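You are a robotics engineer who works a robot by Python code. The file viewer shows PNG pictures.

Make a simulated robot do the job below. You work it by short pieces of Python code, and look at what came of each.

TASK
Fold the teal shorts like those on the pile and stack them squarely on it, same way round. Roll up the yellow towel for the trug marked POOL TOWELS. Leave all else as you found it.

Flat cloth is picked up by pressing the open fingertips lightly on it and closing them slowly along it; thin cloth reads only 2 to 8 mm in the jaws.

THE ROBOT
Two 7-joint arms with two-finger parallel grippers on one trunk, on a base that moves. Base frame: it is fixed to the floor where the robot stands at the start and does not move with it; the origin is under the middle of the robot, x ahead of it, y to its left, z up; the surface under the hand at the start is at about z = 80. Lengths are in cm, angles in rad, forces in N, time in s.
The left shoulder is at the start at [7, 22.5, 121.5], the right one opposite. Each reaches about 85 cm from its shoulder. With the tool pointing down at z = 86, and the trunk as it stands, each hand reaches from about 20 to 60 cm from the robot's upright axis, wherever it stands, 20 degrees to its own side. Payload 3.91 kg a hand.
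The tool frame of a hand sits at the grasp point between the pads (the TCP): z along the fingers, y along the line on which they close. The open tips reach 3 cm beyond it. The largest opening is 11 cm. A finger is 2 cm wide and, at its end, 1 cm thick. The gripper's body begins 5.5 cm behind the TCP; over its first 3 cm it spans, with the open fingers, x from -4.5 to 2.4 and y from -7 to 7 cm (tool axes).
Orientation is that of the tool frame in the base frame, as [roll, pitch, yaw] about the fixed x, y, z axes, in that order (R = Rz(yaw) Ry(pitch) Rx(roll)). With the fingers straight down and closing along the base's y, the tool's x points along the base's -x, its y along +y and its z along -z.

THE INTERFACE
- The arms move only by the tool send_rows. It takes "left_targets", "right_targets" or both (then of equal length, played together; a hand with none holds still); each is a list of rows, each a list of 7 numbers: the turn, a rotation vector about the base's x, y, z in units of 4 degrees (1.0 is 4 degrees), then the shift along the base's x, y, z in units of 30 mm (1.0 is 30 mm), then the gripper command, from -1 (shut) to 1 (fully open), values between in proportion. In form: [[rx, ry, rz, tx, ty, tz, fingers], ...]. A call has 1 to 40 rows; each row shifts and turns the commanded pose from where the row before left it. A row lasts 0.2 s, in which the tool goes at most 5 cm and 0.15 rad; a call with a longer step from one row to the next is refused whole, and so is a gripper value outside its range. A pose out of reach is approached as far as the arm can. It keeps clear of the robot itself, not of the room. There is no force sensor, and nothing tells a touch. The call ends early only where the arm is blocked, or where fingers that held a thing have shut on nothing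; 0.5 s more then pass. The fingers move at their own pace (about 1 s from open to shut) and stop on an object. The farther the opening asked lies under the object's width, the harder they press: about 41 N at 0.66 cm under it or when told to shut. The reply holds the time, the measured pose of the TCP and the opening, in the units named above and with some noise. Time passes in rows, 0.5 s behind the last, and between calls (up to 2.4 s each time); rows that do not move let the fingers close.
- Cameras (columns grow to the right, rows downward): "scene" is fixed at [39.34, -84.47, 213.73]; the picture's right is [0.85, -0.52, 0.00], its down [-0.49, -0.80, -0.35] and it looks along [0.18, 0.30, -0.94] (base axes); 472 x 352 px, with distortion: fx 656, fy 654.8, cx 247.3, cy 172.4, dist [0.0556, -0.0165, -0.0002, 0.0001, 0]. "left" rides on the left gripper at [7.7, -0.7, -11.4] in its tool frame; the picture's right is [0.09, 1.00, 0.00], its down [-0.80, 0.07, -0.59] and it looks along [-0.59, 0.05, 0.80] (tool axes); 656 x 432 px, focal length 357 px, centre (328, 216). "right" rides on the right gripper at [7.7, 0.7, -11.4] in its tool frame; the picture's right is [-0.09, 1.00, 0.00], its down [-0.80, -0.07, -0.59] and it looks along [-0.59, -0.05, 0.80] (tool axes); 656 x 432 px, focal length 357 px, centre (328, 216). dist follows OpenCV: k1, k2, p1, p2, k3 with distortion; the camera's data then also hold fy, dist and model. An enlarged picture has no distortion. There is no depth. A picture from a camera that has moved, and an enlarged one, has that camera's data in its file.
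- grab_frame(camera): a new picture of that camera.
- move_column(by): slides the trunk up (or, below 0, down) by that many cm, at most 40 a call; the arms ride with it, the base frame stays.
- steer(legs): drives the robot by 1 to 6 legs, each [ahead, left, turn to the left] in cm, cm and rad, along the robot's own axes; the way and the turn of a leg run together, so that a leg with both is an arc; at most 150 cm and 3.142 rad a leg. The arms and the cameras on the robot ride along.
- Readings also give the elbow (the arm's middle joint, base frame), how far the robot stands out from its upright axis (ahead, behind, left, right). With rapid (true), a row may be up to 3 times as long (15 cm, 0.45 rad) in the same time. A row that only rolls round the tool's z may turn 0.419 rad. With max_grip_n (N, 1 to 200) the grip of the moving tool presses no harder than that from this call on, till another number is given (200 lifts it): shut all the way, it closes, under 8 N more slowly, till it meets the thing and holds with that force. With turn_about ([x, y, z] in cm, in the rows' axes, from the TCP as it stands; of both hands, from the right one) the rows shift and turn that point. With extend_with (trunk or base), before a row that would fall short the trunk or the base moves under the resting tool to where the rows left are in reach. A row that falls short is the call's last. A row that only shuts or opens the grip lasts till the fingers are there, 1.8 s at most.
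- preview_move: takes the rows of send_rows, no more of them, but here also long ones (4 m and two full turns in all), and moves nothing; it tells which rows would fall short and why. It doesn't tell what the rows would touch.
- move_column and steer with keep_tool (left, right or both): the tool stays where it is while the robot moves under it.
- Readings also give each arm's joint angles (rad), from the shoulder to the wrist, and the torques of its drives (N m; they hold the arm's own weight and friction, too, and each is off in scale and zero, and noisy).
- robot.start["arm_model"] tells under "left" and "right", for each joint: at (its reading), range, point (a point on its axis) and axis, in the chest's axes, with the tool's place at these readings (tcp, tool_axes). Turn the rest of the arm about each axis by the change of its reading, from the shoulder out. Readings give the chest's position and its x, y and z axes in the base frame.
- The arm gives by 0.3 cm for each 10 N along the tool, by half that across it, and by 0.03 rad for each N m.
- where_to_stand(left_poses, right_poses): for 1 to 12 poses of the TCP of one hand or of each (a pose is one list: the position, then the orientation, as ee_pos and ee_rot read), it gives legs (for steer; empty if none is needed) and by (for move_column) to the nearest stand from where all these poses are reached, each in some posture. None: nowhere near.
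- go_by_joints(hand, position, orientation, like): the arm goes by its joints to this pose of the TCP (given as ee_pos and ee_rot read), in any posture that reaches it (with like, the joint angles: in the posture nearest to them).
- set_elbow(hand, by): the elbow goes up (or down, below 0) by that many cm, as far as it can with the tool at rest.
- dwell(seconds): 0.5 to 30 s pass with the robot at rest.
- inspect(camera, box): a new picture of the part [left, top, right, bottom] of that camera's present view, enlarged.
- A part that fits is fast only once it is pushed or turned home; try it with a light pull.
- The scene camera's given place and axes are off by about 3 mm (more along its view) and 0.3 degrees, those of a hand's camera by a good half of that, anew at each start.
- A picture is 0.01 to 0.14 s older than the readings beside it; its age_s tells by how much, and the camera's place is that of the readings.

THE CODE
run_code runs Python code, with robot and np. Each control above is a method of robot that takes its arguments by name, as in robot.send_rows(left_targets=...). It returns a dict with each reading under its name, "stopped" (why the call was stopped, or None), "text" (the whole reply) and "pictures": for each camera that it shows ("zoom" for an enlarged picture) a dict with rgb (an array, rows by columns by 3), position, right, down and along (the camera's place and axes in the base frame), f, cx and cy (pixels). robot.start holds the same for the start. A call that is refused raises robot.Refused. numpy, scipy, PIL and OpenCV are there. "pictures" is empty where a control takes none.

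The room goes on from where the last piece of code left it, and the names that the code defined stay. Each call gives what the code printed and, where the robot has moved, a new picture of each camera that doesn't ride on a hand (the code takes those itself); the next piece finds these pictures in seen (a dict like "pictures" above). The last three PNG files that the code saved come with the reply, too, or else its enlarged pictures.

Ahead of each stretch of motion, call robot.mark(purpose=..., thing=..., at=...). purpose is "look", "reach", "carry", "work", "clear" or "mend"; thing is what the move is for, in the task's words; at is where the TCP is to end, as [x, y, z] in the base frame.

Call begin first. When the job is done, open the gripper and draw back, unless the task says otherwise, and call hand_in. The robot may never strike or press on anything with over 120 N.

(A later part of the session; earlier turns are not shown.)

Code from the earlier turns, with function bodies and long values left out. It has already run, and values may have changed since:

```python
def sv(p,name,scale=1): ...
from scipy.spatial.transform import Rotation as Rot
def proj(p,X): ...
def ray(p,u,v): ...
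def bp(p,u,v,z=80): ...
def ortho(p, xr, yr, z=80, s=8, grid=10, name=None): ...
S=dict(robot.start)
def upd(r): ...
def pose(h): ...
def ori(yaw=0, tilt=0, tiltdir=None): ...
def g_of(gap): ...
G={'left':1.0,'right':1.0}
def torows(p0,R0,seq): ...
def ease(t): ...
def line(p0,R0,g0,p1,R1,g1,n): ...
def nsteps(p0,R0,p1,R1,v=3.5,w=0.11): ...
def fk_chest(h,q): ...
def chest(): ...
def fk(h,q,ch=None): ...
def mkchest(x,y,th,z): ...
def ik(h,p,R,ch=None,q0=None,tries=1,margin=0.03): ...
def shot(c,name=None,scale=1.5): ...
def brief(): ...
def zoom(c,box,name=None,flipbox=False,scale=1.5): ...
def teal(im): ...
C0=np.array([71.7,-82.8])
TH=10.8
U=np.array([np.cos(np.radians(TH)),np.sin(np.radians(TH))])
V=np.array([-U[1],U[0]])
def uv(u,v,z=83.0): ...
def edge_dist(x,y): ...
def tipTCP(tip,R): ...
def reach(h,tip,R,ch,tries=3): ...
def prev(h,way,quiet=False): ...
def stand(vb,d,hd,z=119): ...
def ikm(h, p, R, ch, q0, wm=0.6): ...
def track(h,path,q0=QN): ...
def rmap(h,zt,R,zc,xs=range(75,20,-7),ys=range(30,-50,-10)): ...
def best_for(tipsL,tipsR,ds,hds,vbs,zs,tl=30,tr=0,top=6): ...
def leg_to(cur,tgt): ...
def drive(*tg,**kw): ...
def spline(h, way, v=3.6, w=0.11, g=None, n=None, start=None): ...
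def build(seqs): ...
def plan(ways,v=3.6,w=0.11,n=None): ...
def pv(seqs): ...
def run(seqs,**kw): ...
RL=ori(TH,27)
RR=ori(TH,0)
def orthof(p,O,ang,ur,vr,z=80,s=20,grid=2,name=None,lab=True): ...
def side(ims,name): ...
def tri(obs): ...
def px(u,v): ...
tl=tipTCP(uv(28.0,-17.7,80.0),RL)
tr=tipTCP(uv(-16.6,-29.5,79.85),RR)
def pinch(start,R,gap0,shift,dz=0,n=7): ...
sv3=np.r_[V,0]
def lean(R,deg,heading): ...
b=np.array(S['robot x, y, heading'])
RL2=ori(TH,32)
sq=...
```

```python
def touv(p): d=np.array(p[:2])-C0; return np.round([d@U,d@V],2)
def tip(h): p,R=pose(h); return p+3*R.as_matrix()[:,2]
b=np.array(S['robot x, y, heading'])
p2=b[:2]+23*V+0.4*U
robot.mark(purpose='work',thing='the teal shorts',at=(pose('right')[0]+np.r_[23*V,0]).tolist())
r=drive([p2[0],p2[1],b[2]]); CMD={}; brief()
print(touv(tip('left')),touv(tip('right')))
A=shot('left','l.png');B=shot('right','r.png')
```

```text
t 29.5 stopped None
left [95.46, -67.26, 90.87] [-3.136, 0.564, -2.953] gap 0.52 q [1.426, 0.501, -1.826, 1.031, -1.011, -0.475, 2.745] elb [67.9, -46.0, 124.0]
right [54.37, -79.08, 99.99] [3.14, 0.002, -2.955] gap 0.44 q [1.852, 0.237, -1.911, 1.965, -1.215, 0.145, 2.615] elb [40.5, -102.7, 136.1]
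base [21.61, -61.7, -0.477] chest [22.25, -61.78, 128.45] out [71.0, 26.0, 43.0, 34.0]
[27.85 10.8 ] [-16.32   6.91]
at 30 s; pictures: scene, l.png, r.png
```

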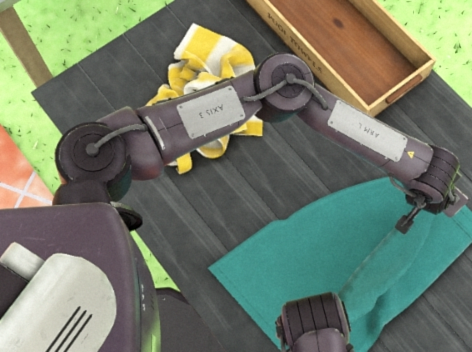

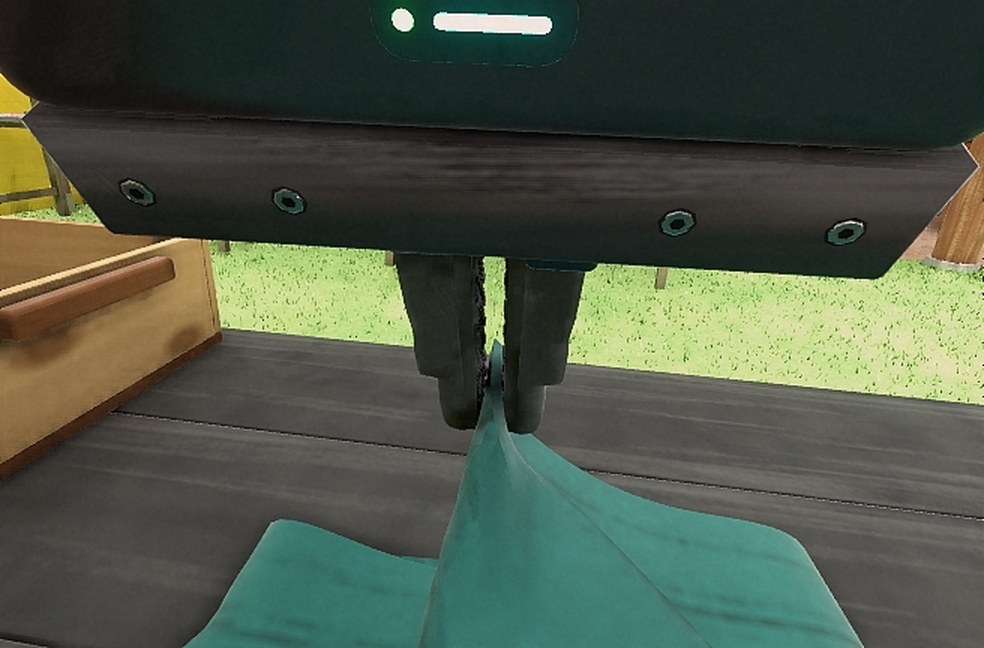

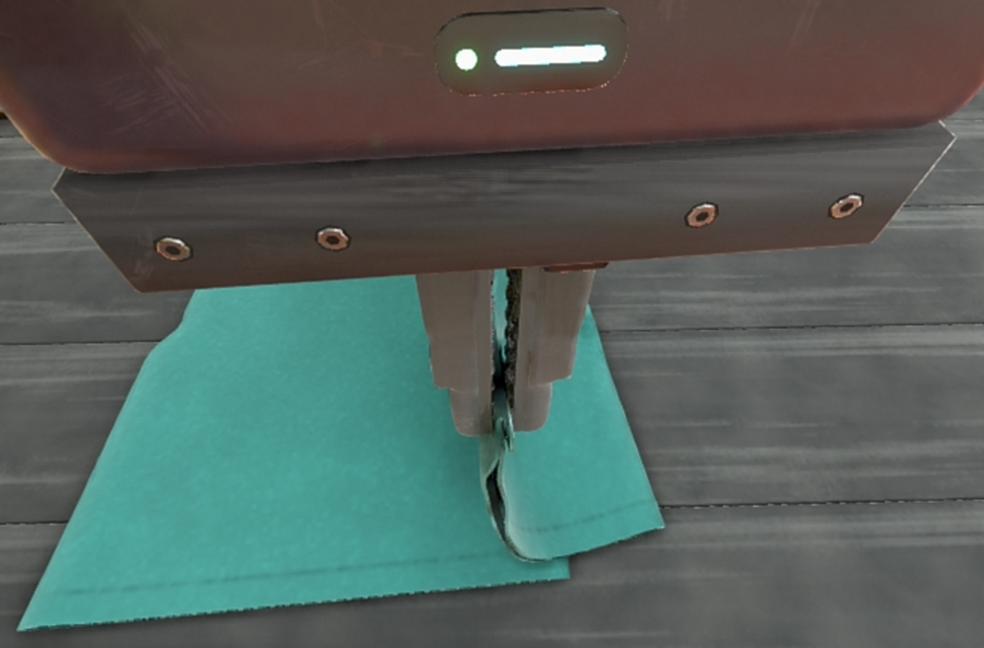

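```python
b=np.array(S['robot x, y, heading'])
p2=b[:2]+10*V+0.8*U
robot.mark(purpose='work',thing='the teal shorts',at=(pose('right')[0]+np.r_[10*V,0]).tolist())
r=drive([p2[0],p2[1],b[2]],keep_tool='left'); CMD={}; brief()
print(touv(tip('left')),touv(tip('right')))
A=shot('left','l.png');B=shot('right','r.png')
Zs=zoom('scene',[190,150,472,352])
side([orthof(Zs,C0,TH,(-24,34),(-8,36),z=80.2,s=12,grid=4),orthof(A,C0,TH,(18,34),(-6,24),z=80.2,s=16),orthof(B,C0,TH,(-24,0),(-4,36),z=80.2,s=14)],'o.png')
```

```text
t 32.7 stopped None
left [95.59, -67.66, 90.85] [-3.138, 0.564, -2.957] gap 0.52 q [1.36, 0.035, -1.766, 0.368, -0.993, -0.374, 2.562] elb [62.7, -49.3, 121.8]
right [53.27, -69.36, 99.95] [3.138, 0.002, -2.957] gap 0.44 q [1.852, 0.239, -1.911, 1.967, -1.215, 0.145, 2.616] elb [39.4, -92.8, 136.0]
base [20.17, -52.1, -0.475] chest [21.19, -52.1, 128.45] out [77.0, 26.0, 28.0, 34.0]
[27.91 10.38] [-15.58  16.67]
at 33 s; pictures: scene, l.png, r.png, o.png
```

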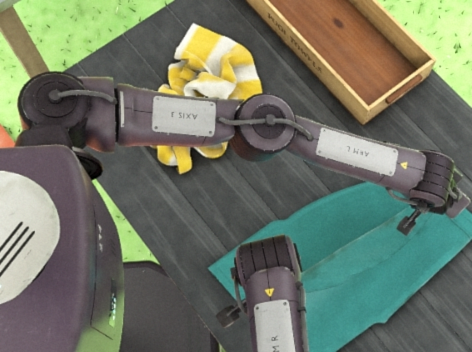

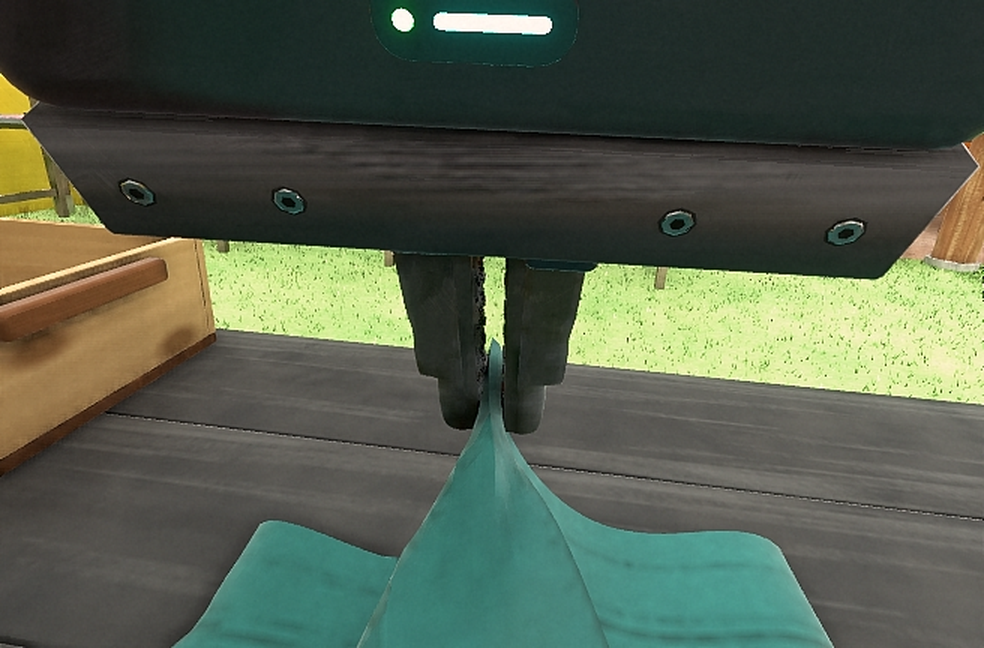

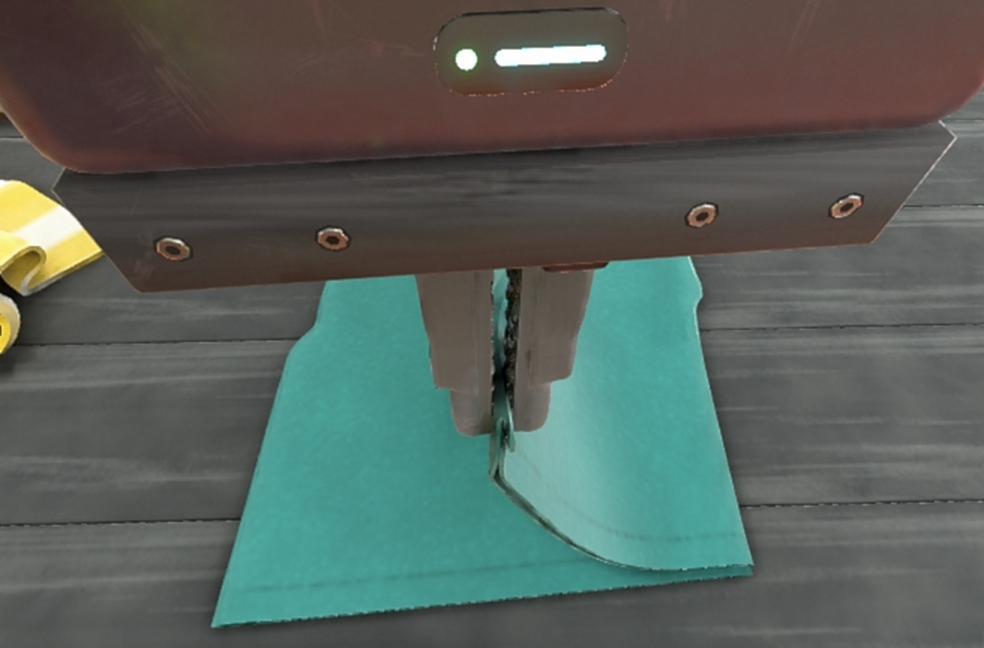

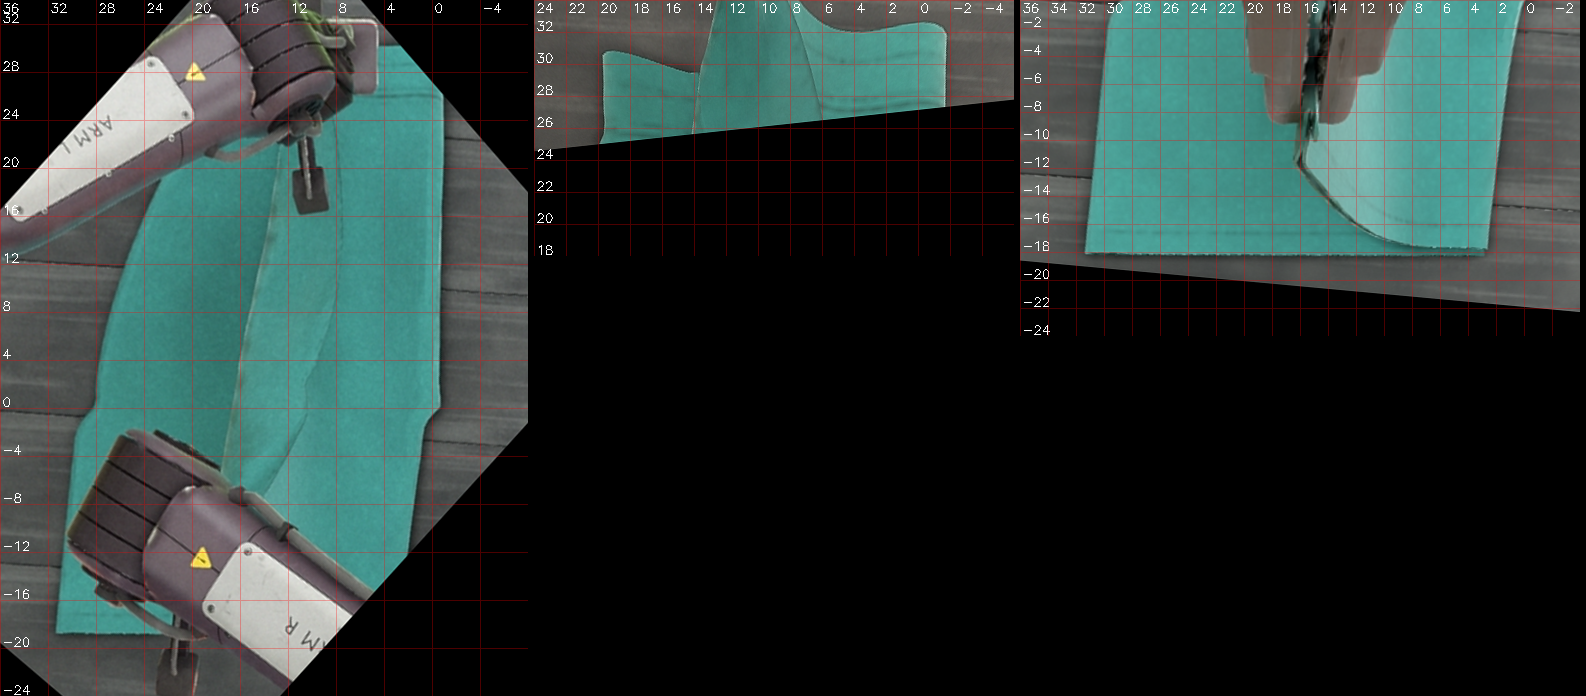

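```python
RL3=lean(ori(TH,32),18,TH-90); RR3=lean(RR,14,TH-90)
RLm=lean(ori(TH,32),9,TH-90); RRm=lean(RR,7,TH-90)
ways={'left':[(tipTCP(uv(28.1,13.6,85.5),RLm),RLm,-1),(tipTCP(uv(28.2,15.3,81.7),RL3),RL3,-1)],
      'right':[(tipTCP(uv(-16.2,23.2,90),RRm),RRm,-1),(tipTCP(uv(-16.4,27.0,81.4),RR3),RR3,-1)]}
sq=plan(ways,v=2.0)
if pv(sq):
    robot.mark(purpose='work',thing='the teal shorts',at=sq['right'][-1][0].tolist())
    run(sq); CMD={h:sq[h][-1][:2] for h in sq}
    A=shot('left','l.png');B=shot('right','r.png')
    Zs=zoom('scene',[190,150,472,352])
    orthof(Zs,C0,TH,(-24,34),(-8,36),z=80.2,s=12,grid=4,name='o.png')
```

```text
preview: every row is in reach
left err [-0.19  0.16  0.15] rot 0.004 gap 0.52 q [1.216, 0.51, -1.731, 0.969, -0.588, -0.442, 2.655]
right err [0.01 0.08 0.03] rot 0.002 gap 0.44 q [1.424, -0.339, -2.1, 1.548, -1.325, -0.211, 2.834]
at 36 s; pictures: scene, l.png, r.png, o.png
```

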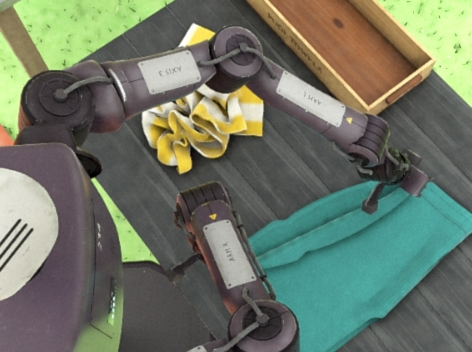

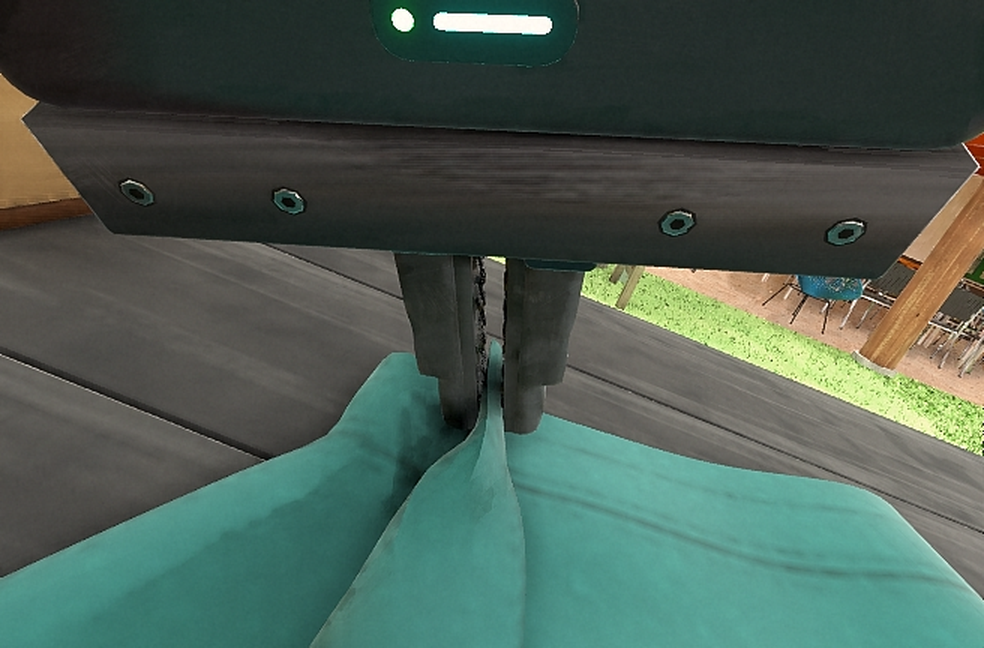

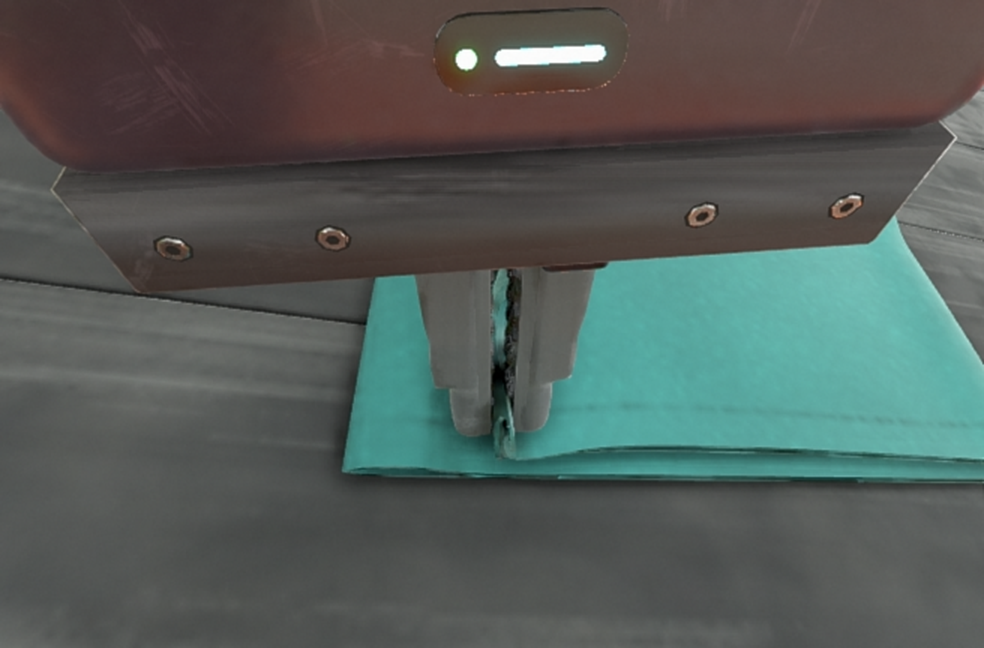

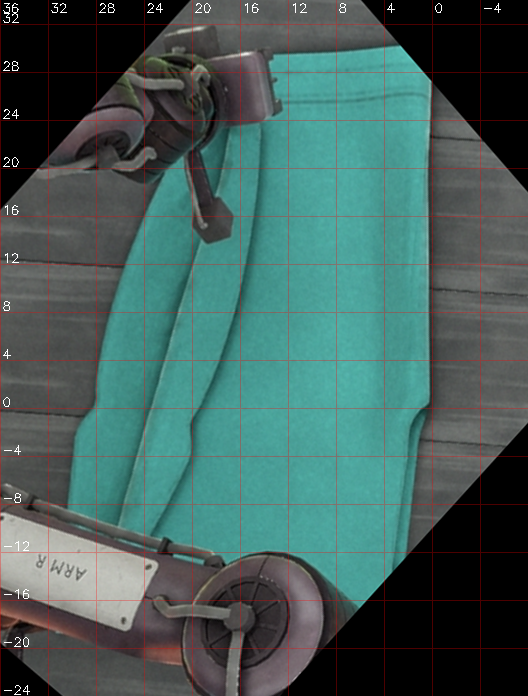

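```python
RL4=ori(TH,32)
ways={'left':[(tipTCP(uv(28.2,17.5,82.2),RLm),RLm,g_of(3.5)),(tipTCP(uv(28,20.5,82.8),RL4),RL4,g_of(6)),(tipTCP(uv(27,21.5,85),RL4),RL4,g_of(6)),(tipTCP(uv(22,20,92),RL4),RL4,g_of(6))],
      'right':[(tipTCP(uv(-16.4,29.2,82.0),RRm),RRm,g_of(3.5)),(tipTCP(uv(-16.4,32.2,82.5),RR),RR,g_of(6)),(tipTCP(uv(-16.4,33.2,85),RR),RR,g_of(6)),(tipTCP(uv(-16,27,92),RR),RR,g_of(6))]}
# a short wait lets the fingers start to open before the hands move
s1={h:[(*CMD[h],g_of(2.0)),(*CMD[h],g_of(2.0))] for h in CMD}
G0=dict(G); G.update(left=g_of(2),right=g_of(2))
s2=plan(ways,v=1.5)
sq={h:s1[h]+s2[h] for h in s1}
if pv(sq):
    robot.mark(purpose='clear',thing='the teal shorts',at=sq['right'][-1][0].tolist())
    run(sq); CMD={h:sq[h][-1][:2] for h in sq}
    A=shot('left','l.png');B=shot('right','r.png')
    Zs=zoom('scene',[190,150,472,352])
    orthof(Zs,C0,TH,(-24,34),(-8,36),z=80.2,s=12,grid=4,name='o.png')
else: G.update(G0)
```

```text
preview: every row is in reach
left err [-0.15  0.24  0.14] rot 0.007 gap 5.95 q [1.395, 0.579, -1.621, 1.325, -1.272, -0.663, 2.934]
right err [-0.01  0.07 -0.02] rot 0.004 gap 5.98 q [1.648, -0.051, -1.861, 1.859, -1.269, -0.01, 2.798]
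at 44 s; pictures: scene, l.png, r.png, o.png
```

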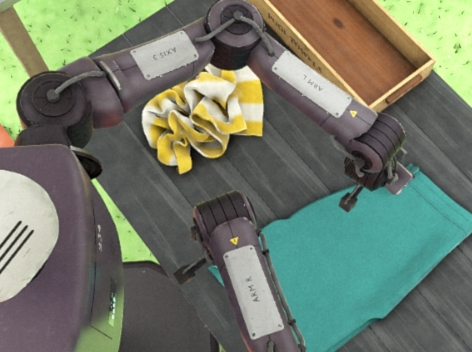

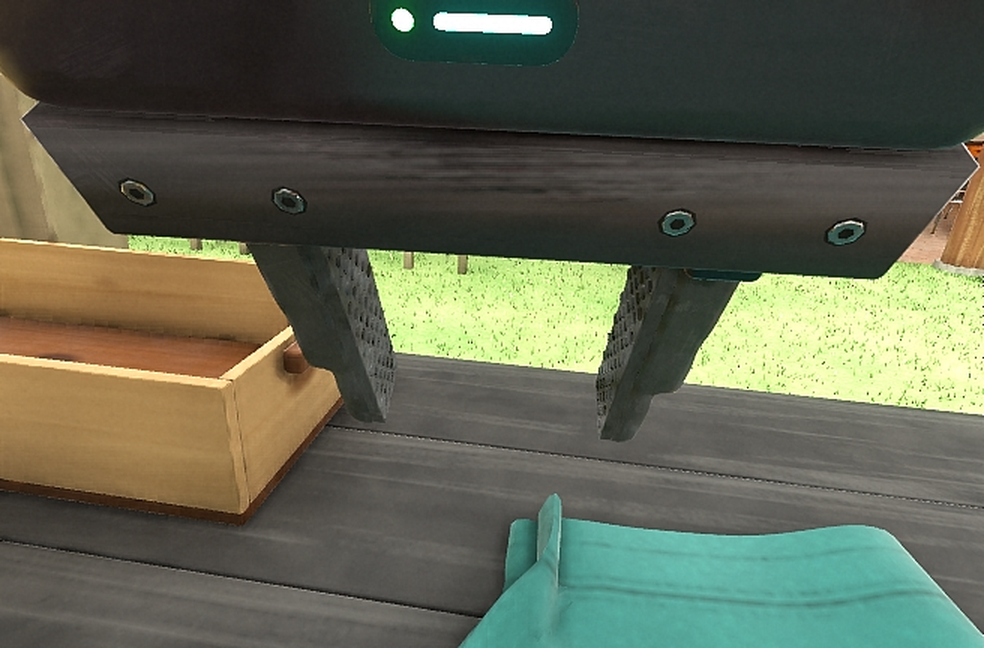

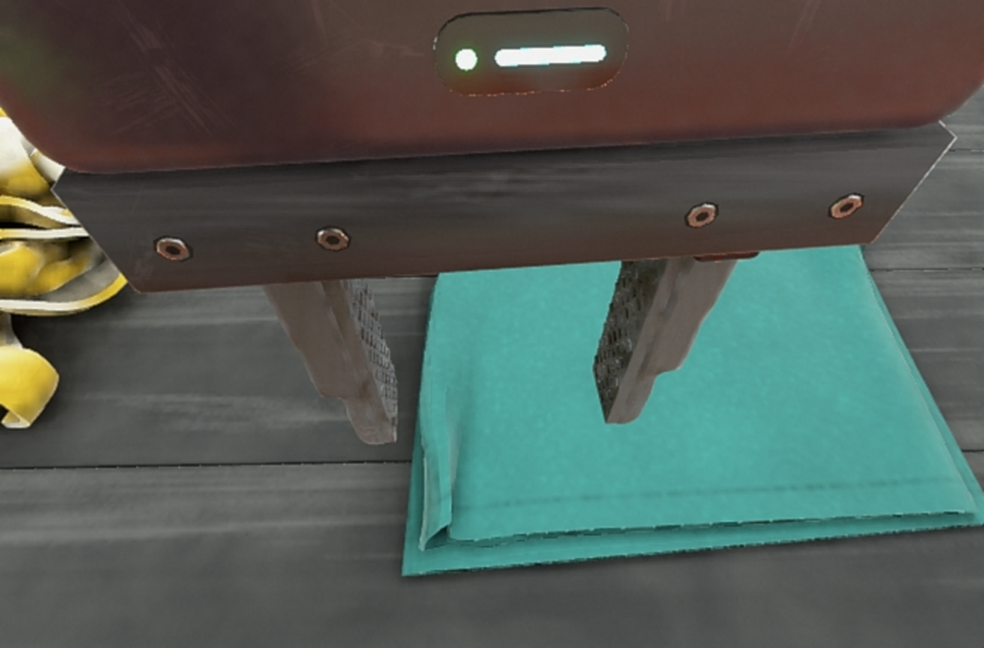

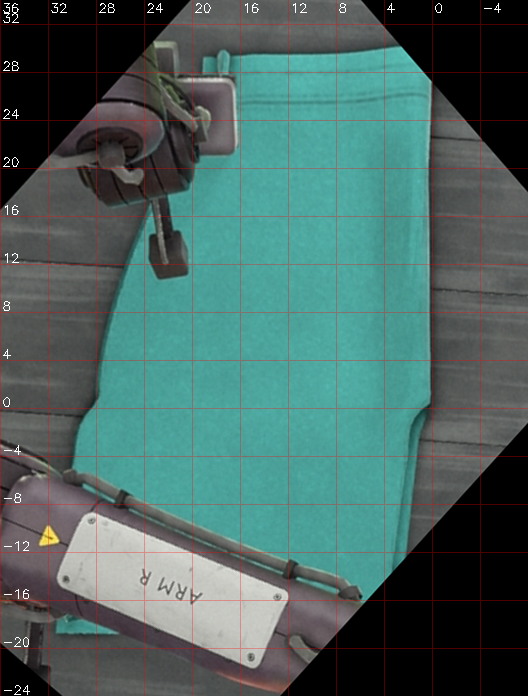

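```python
Z1_=zoom('left',[440,460,680,620],'z1.png',True,scale=1.2)
Z2_=zoom('right',[340,430,580,590],'z2.png',True,scale=1.2)
side([orthof(A,C0,TH,(18,34),(-6,24),z=80.5,s=18),orthof(B,C0,TH,(-24,0),(-4,36),z=80.4,s=18)],'o.png')
```

```text
at 44 s; pictures: z1.png, z2.png, o.png
```

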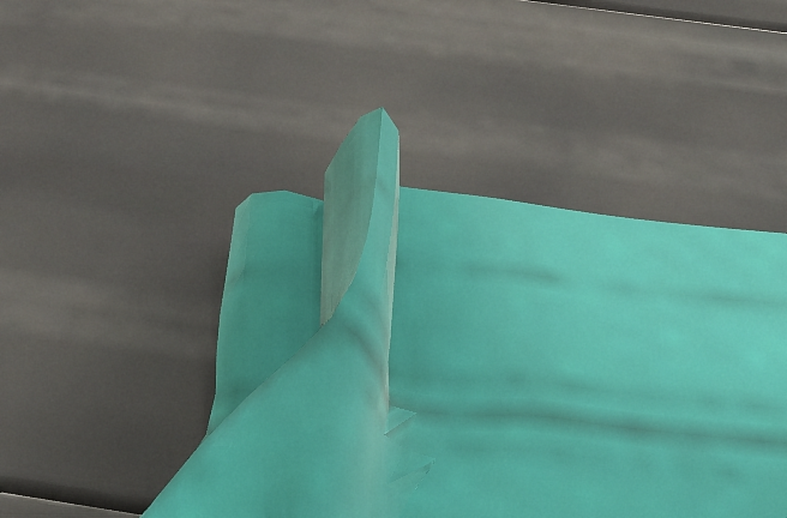

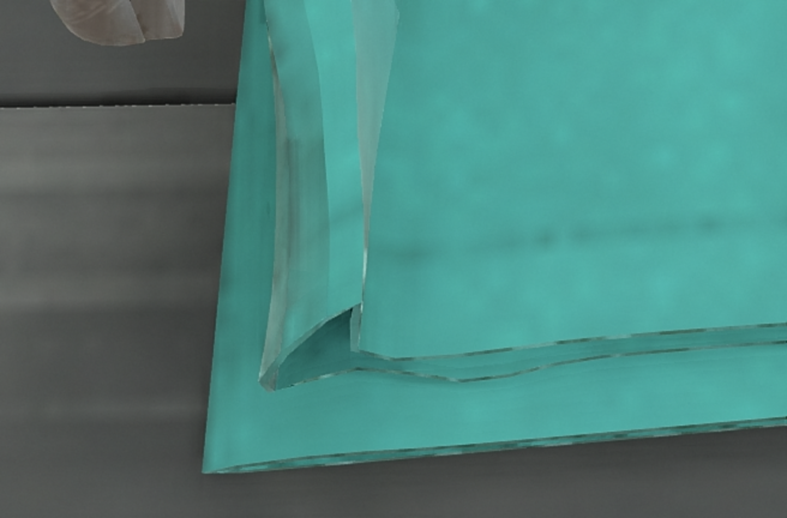

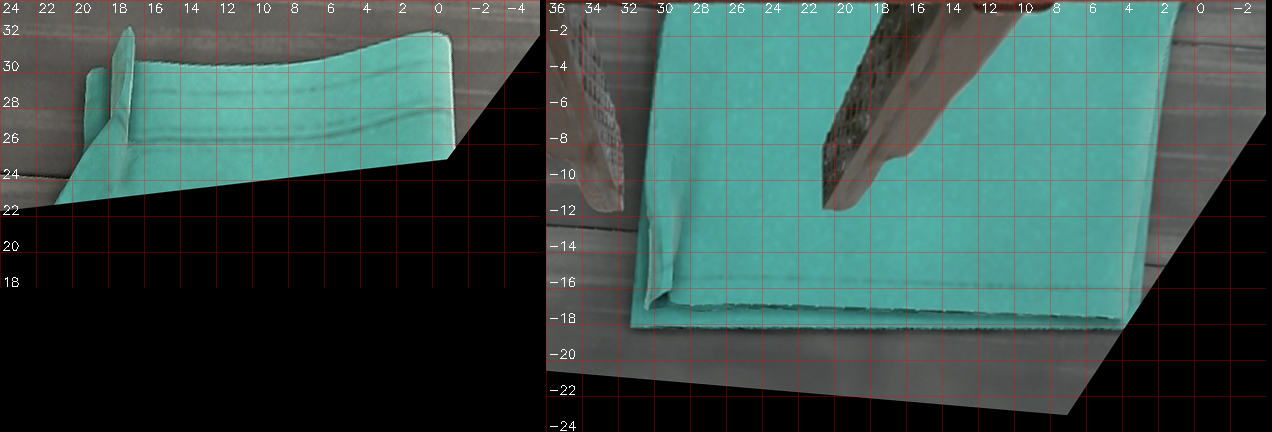

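```python
RLh=ori(TH-90);RRh=ori(TH+90)
QL2=np.array([1.6,0.3,-1.9,1.6,-1.1,0.1,1.0])
for z in (128,124):
  for d1,d2 in((24,12),(22,10),(26,14)):
    p1,c1=stand(16.5,d1,TH,z);p2,c2=stand(16.5,d2,TH,z)
    for h,R,v in(('left',RLh,27),('right',RRh,7)):
        path=[(uv(-15.6,v,80),lean(R,4,TH),c1),(uv(-6,v,93),lean(R,10,TH),c1),(uv(22,v,81),R,c2),(uv(27,v,83),lean(R,15,TH),c2),(uv(6,v-3,80),lean(R,12,TH),c2),(uv(6,v-3,112),lean(R,5,TH),c2)]
        e,m,q=track(h,path,QL2); print(z,d1,d2,h,e.round(1),m.round(2),q[0].round(2))
```

```text
128 24 12 left [0. 0. 0. 0. 0. 0.] [0.42 0.27 0.36 0.47 0.46 0.26] [ 1.42  0.5  -2.08  1.92 -1.04 -0.38  1.36]
128 24 12 right [0. 0. 0. 0. 0. 0.] [0.42 0.29 0.31 0.41 0.4  0.29] [ 1.42  0.49 -2.08  1.91 -1.04 -0.37  1.37]
128 22 10 left [0. 0. 0. 0. 0. 0.] [0.4  0.27 0.41 0.44 0.42 0.26] [ 1.4   0.52 -2.08  1.97 -1.05 -0.42  1.39]
128 22 10 right [0. 0. 0. 0. 0. 0.] [0.4  0.27 0.39 0.45 0.41 0.28] [ 1.4   0.5  -2.08  1.96 -1.05 -0.42  1.41]
128 26 14 left [0. 0. 0. 0. 0. 0.] [0.43 0.32 0.09 0.36 0.4  0.26] [ 1.44  0.49 -2.08  1.86 -1.03 -0.33  1.32]
128 26 14 right [0. 0. 0. 0. 0. 0.] [0.42 0.31 0.   0.36 0.4  0.25] [ 1.42  0.49 -2.07  1.85 -1.04 -0.34  1.32]
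124 24 12 left [0. 0. 0. 0. 0. 0.] [0.39 0.3  0.37 0.4  0.44 0.36] [ 1.57  0.5  -2.12  2.02 -1.06 -0.29  1.46]
124 24 12 right [0. 0. 0. 0. 0. 0.] [0.39 0.28 0.36 0.4  0.4  0.23] [ 1.57  0.49 -2.11  2.01 -1.06 -0.29  1.46]
124 22 10 left [0. 0. 0. 0. 0. 0.] [0.39 0.32 0.38 0.4  0.44 0.25] [ 1.57  0.5  -2.13  2.07 -1.06 -0.33  1.5 ]
124 22 10 right [0. 0. 0. 0. 0. 0.] [0.39 0.35 0.38 0.4  0.4  0.33] [ 1.57  0.48 -2.13  2.06 -1.06 -0.32  1.52]
124 26 14 left [0. 0. 0. 0. 0. 0.] [0.39 0.28 0.3  0.4  0.46 0.25] [ 1.57  0.49 -2.1   1.95 -1.06 -0.26  1.41]
124 26 14 right [0. 0. 0. 0. 0. 0.] [0.39 0.28 0.25 0.4  0.42 0.31] [ 1.57  0.49 -2.1   1.95 -1.06 -0.26  1.41]
at 44 s; pictures: none, as the robot has not moved
```

```python
def rel_to_now(p,R,tgt):
    # the pose now that becomes (p,R) once the base has gone to tgt
    b=S['robot x, y, heading']; dR=Rot.from_euler('z',b[2]-tgt[2])
    q=dR.apply(np.array(p,float)-[tgt[0],tgt[1],0])+[b[0],b[1],0]
    return q,dR*R
p1,_=stand(16.5,21.5,TH); tg=[p1[0],p1[1],np.radians(TH)]; print(tg)
ways={}
for h,R,v in(('left',RLh,26.5),('right',RRh,7.5)):
    R=lean(R,4,TH); q,Q=rel_to_now(tipTCP(uv(-15.6,v,88),R),R,tg); ways[h]=[(q,Q,g_of(6))]; print(q)
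CMD={}
sq=plan(ways,v=3.6,w=0.115)
print(len(sq['left']))
if pv(sq):
    robot.mark(purpose='reach',thing='the teal shorts',at=uv(-15.6,7.5,91).tolist())
    run(sq); r=drive(tg); CMD={}; brief()
    print(touv(tip('left')),touv(tip('right')))
    A=shot('left','l.png');B=shot('right','r.png')
```

```text
[np.float64(21.038021646165994), np.float64(-75.63594895172778), np.float64(0.1884955592153876)]
[ 53.73199078 -58.14913627  90.99269215]
[ 45.04256028 -75.04569798  90.99269215]
20
preview: every row is in reach
left err [-0.02 -0.08  0.06] rot 0.006 gap 5.95 q [1.543, 0.536, -1.969, 2.175, -1.246, -0.321, 1.606]
right err [ 0.02 -0.07  0.04] rot 0.005 gap 5.98 q [1.768, 0.424, -2.206, 2.196, -1.016, -0.229, 1.667]
t 51.4 stopped None
left [51.33, -59.86, 91.05] [3.072, -0.003, 1.756] gap 5.95 q [1.543, 0.536, -1.969, 2.175, -1.246, -0.323, 1.606] elb [47.8, -33.5, 126.9]
right [54.83, -78.42, 91.09] [-3.074, 0.002, -1.386] gap 5.98 q [1.768, 0.421, -2.203, 2.196, -1.018, -0.229, 1.67] elb [61.5, -101.61, 132.8]
base [21.12, -75.31, 0.183] chest [21.68, -75.0, 128.39] out [41.0, 26.0, 44.0, 41.0]
[-15.5   26.36] [-15.55   7.47]
at 51 s; pictures: scene, l.png, r.png
```

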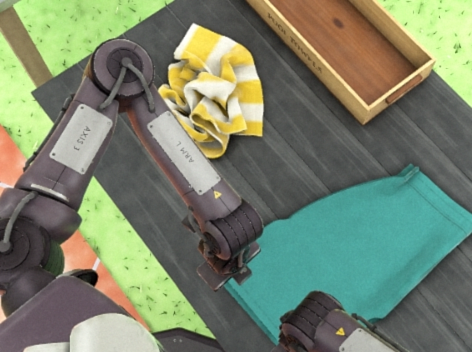

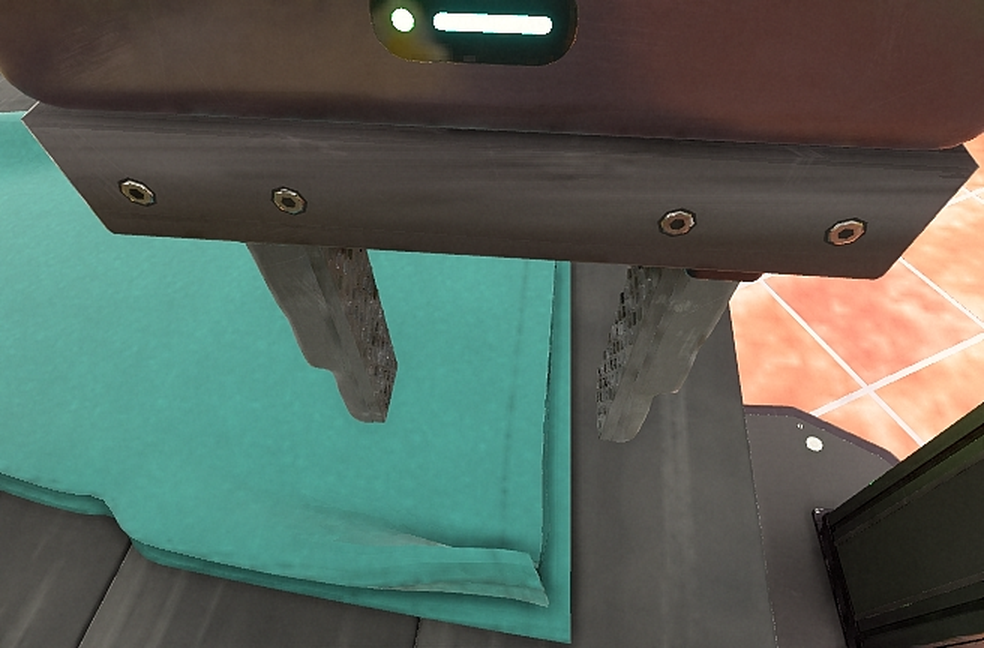

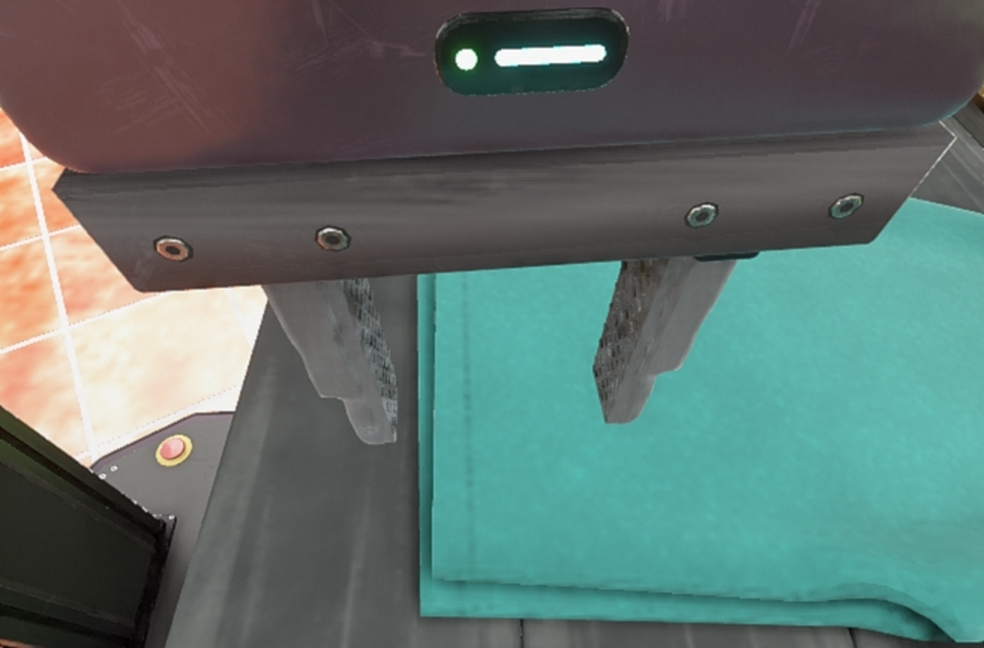

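```python
side([orthof(A,C0,TH,(-26,0),(12,36),z=80.3,s=24),orthof(B,C0,TH,(-26,0),(-2,22),z=80.3,s=24)],'o.png')
Zs=zoom('scene',[190,150,472,352])
orthof(Zs,C0,TH,(-24,34),(-8,36),z=80.3,s=12,grid=4,name='o2.png')
```

```text
at 51 s; pictures: o.png, o2.png
```

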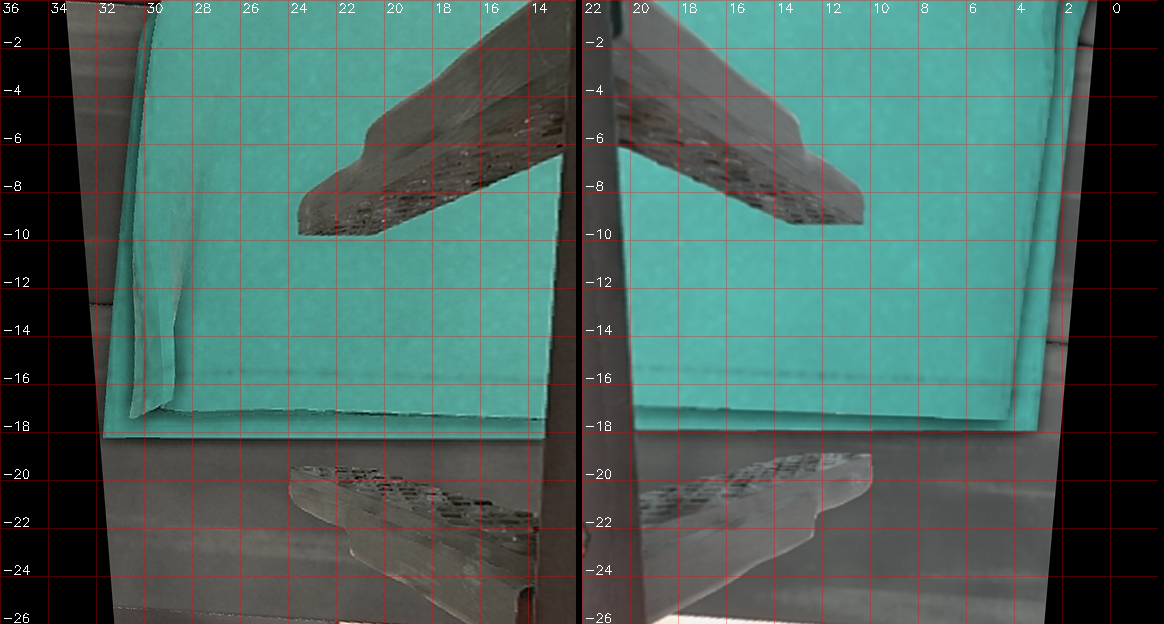

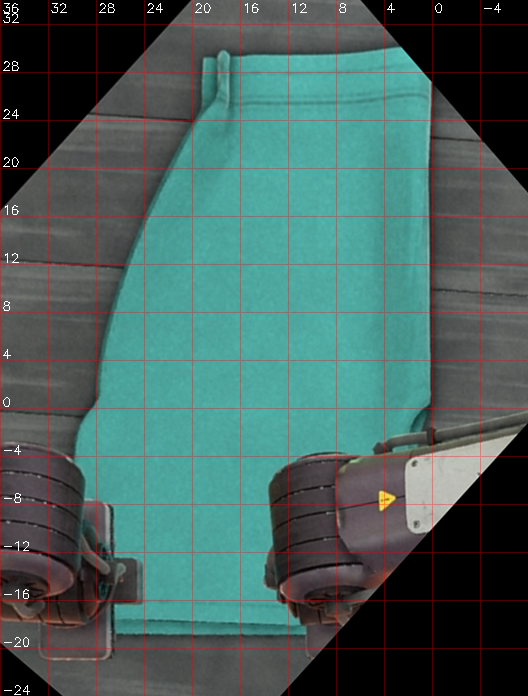

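```python
def scoop(edge,inward,R0,gap0,zc,dh,keep=0.8,n=7,end=1.6,maxt=9):
    # edge: xy of the outer finger's inner face; inward: heading (deg) from the outer to the inner finger; zc: commanded z of the tips' middle
    d=np.array([np.cos(np.radians(inward)),np.sin(np.radians(inward))])
    def at(gp):
        t=min(maxt,np.degrees(np.arcsin(min(1,dh/(gp+0.5))))); R=lean(R0,t,inward)
        c=np.array(edge[:2])+d*(gap0/2+keep*(gap0-gp)/2)
        return tipTCP(np.r_[c,zc],R),R
    gaps=list(np.linspace(gap0,end,n+1)[1:])+[0,0,0]; out=[];pg=gap0
    for gp in gaps:
        out.append((*at(max(pg,0.9)),g_of(gp))); pg=gp
    return at(gap0),out
dl,sl=scoop(uv(-18.6,26.3),TH,RLh,6,80.12,0.38); dr,sr=scoop(uv(-18.4,7.5),TH,RRh,6,80.12,0.38)
sq=plan({'left':[(*dl,g_of(6))],'right':[(*dr,g_of(6))]},n=6)
if pv({'left':sq['left']+sl,'right':sq['right']+sr}):
    robot.mark(purpose='reach',thing='the teal shorts',at=dr[0].tolist())
    run(sq); CMD={h:sq[h][-1][:2] for h in sq}
    print(tip('left'),tip('right'))
    ok=all(0.05<pose(h)[0][2]-CMD[h][0][2]<0.6 for h in CMD)
    if ok:
        sq={'left':sl,'right':sr}
        robot.mark(purpose='work',thing='the teal shorts',at=sr[-1][0].tolist())
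        run(sq,max_grip_n=16); CMD={h:sq[h][-1][:2] for h in sq}
    A=shot('left','l.png');B=shot('right','r.png');brief()
```

```text
preview: every row is in reach
left err [ 0.   -0.13  0.14] rot 0.006 gap 5.95 q [1.375, 0.503, -2.065, 1.997, -1.079, -0.457, 1.436]
right err [ 0.04 -0.13  0.15] rot 0.007 gap 5.98 q [1.517, 0.407, -2.225, 2.002, -0.955, -0.379, 1.51]
[ 51.46554895 -60.02132972  80.25588083] [ 55.23034621 -78.44441876  80.26625614]
left err [ 0.03 -0.2   0.17] rot 0.004 gap 1.27 q [1.389, 0.494, -2.086, 1.998, -1.047, -0.548, 1.443]
right err [0.24 0.08 0.3 ] rot 0.009 gap 0.96 q [1.504, 0.417, -2.21, 1.998, -0.955, -0.485, 1.491]
t 57.4 stopped None
left [53.02, -59.79, 83.25] [2.981, 0.002, 1.761] gap 1.27 q [1.389, 0.494, -2.086, 1.998, -1.047, -0.548, 1.443] elb [47.9, -34.5, 122.5]
right [56.95, -77.94, 83.38] [-2.976, 0.002, -1.382] gap 0.96 q [1.504, 0.417, -2.21, 1.998, -0.955, -0.485, 1.491] elb [61.7, -101.5, 125.3]
base [21.13, -75.35, 0.183] chest [21.68, -75.16, 128.32] out [42.0, 26.0, 43.0, 41.0]
at 58 s; pictures: scene, l.png, r.png
```

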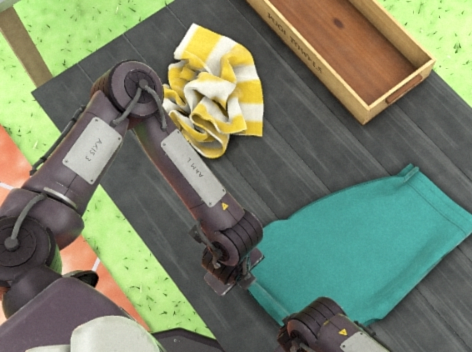

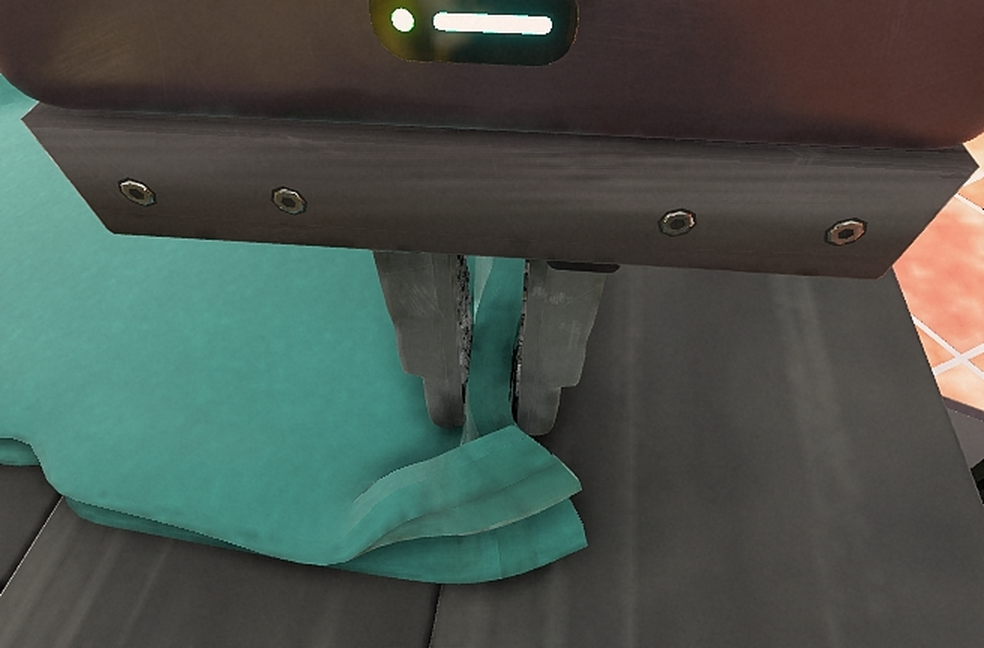

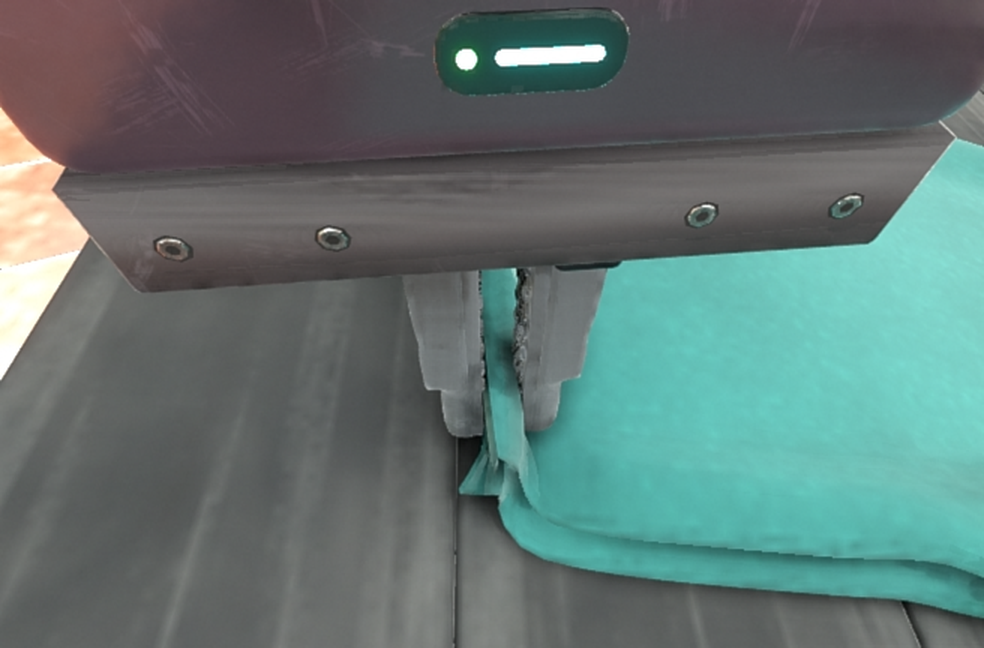

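```python
def TP(u,v,z,R,g=-1): return (tipTCP(uv(u,v,z),R),R,g)
ways={'left':[TP(-10.5,26.3,87,lean(RLh,9,TH)),TP(-3,26.3,93,lean(RLh,8,TH))],'right':[TP(-10.5,7.5,87,lean(RRh,9,TH)),TP(-3,7.5,93,lean(RRh,8,TH))]}
sq=plan(ways,v=2.4)
if pv(sq):
    robot.mark(purpose='work',thing='the teal shorts',at=sq['right'][-1][0].tolist())
    run(sq); CMD={h:sq[h][-1][:2] for h in sq}
    if min(S['left_finger_gap'],S['right_finger_gap'])>0.6:
        b=np.array(S['robot x, y, heading']); p2=b[:2]+11*U
        robot.mark(purpose='work',thing='the teal shorts',at=(pose('right')[0]+np.r_[11*U,0]).tolist())
        drive([p2[0],p2[1],b[2]]); CMD={}
    brief(); print(touv(tip('left')),touv(tip('right')))
    A=shot('left','l.png');B=shot('right','r.png')
```

```text
preview: every row is in reach
left err [ 0.17 -0.04 -0.1 ] rot 0.004 gap 1.01 q [1.665, 0.531, -1.89, 1.897, -1.26, -0.152, 1.356]
right err [ 0.11 -0.1  -0.03] rot 0.003 gap 0.88 q [1.777, 0.485, -2.021, 1.909, -1.152, -0.086, 1.389]
t 62.2 stopped None
left [74.4, -55.58, 95.8] [3.0, -0.003, 1.759] gap 1.01 q [1.663, 0.532, -1.89, 1.901, -1.26, -0.154, 1.358] elb [58.8, -31.5, 130.3]
right [77.95, -74.13, 95.92] [-3.002, 0.002, -1.384] gap 0.88 q [1.777, 0.487, -2.021, 1.911, -1.152, -0.086, 1.389] elb [71.9, -101.3, 133.2]
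base [31.95, -73.29, 0.182] chest [32.79, -73.04, 128.42] out [50.0, 26.0, 43.0, 42.0]
[ 8.18 26.24] [8.18 7.35]
at 62 s; pictures: scene, l.png, r.png
```

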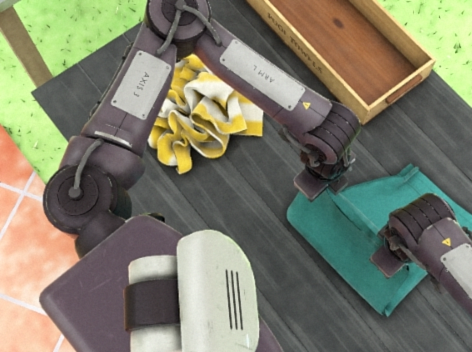

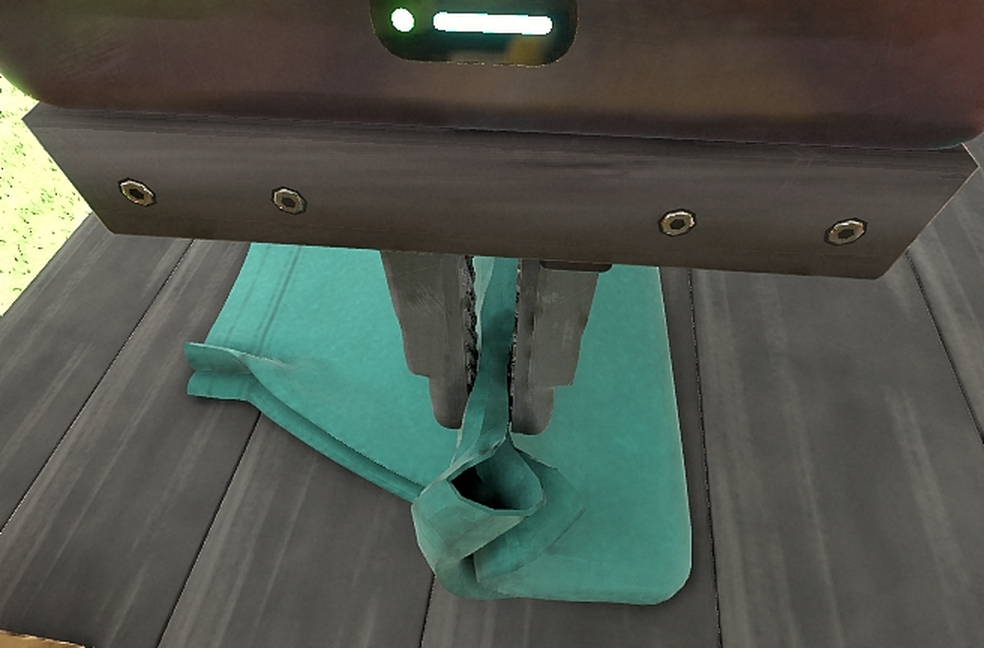

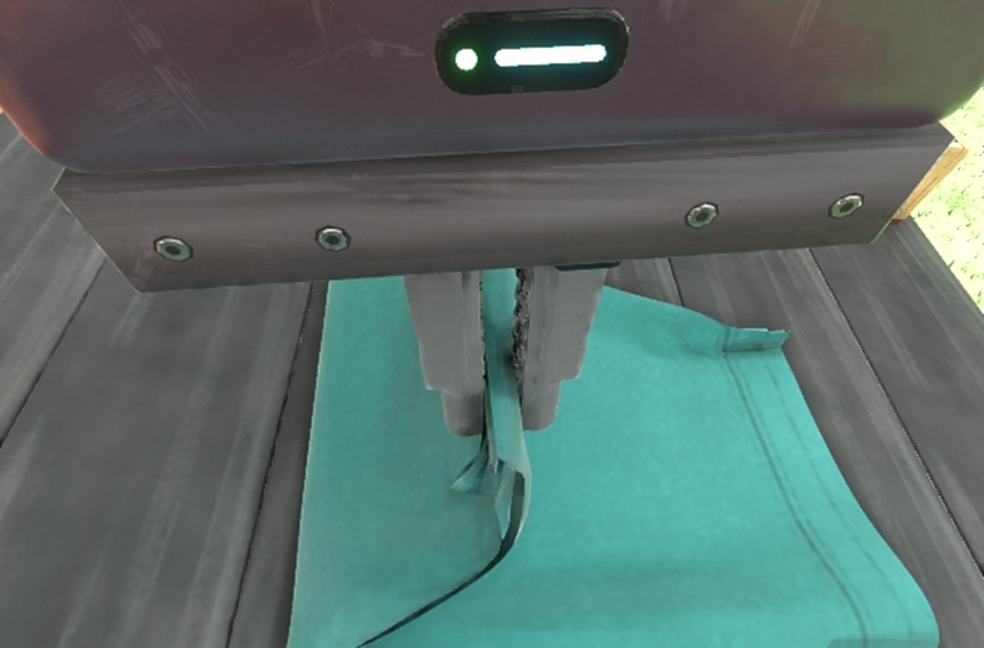

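```python
ways={'left':[TP(15,26.3,89,lean(RLh,3,TH)),TP(20.2,26.3,82.0,RLh)],'right':[TP(15,7.5,89,lean(RRh,3,TH)),TP(20.2,7.5,82.0,RRh)]}
sq=plan(ways,v=2.0)
if pv(sq):
    robot.mark(purpose='work',thing='the teal shorts',at=sq['right'][-1][0].tolist())
    run(sq); CMD={h:sq[h][-1][:2] for h in sq}
    A=shot('left','l.png');B=shot('right','r.png')
    Zs=zoom('scene',[240,150,472,352])
    orthof(Zs,C0,TH,(-6,34),(-8,36),z=80.8,s=16,grid=4,name='o.png')
```

```text
preview: every row is in reach
left err [-0.03 -0.03  0.07] rot 0.005 gap 0.91 q [1.44, 0.194, -1.991, 0.997, -1.117, 0.124, 0.866]
right err [-0.08  0.03  0.08] rot 0.004 gap 0.88 q [1.515, 0.134, -2.166, 1.019, -1.009, 0.251, 0.972]
at 66 s; pictures: scene, l.png, r.png, o.png
```

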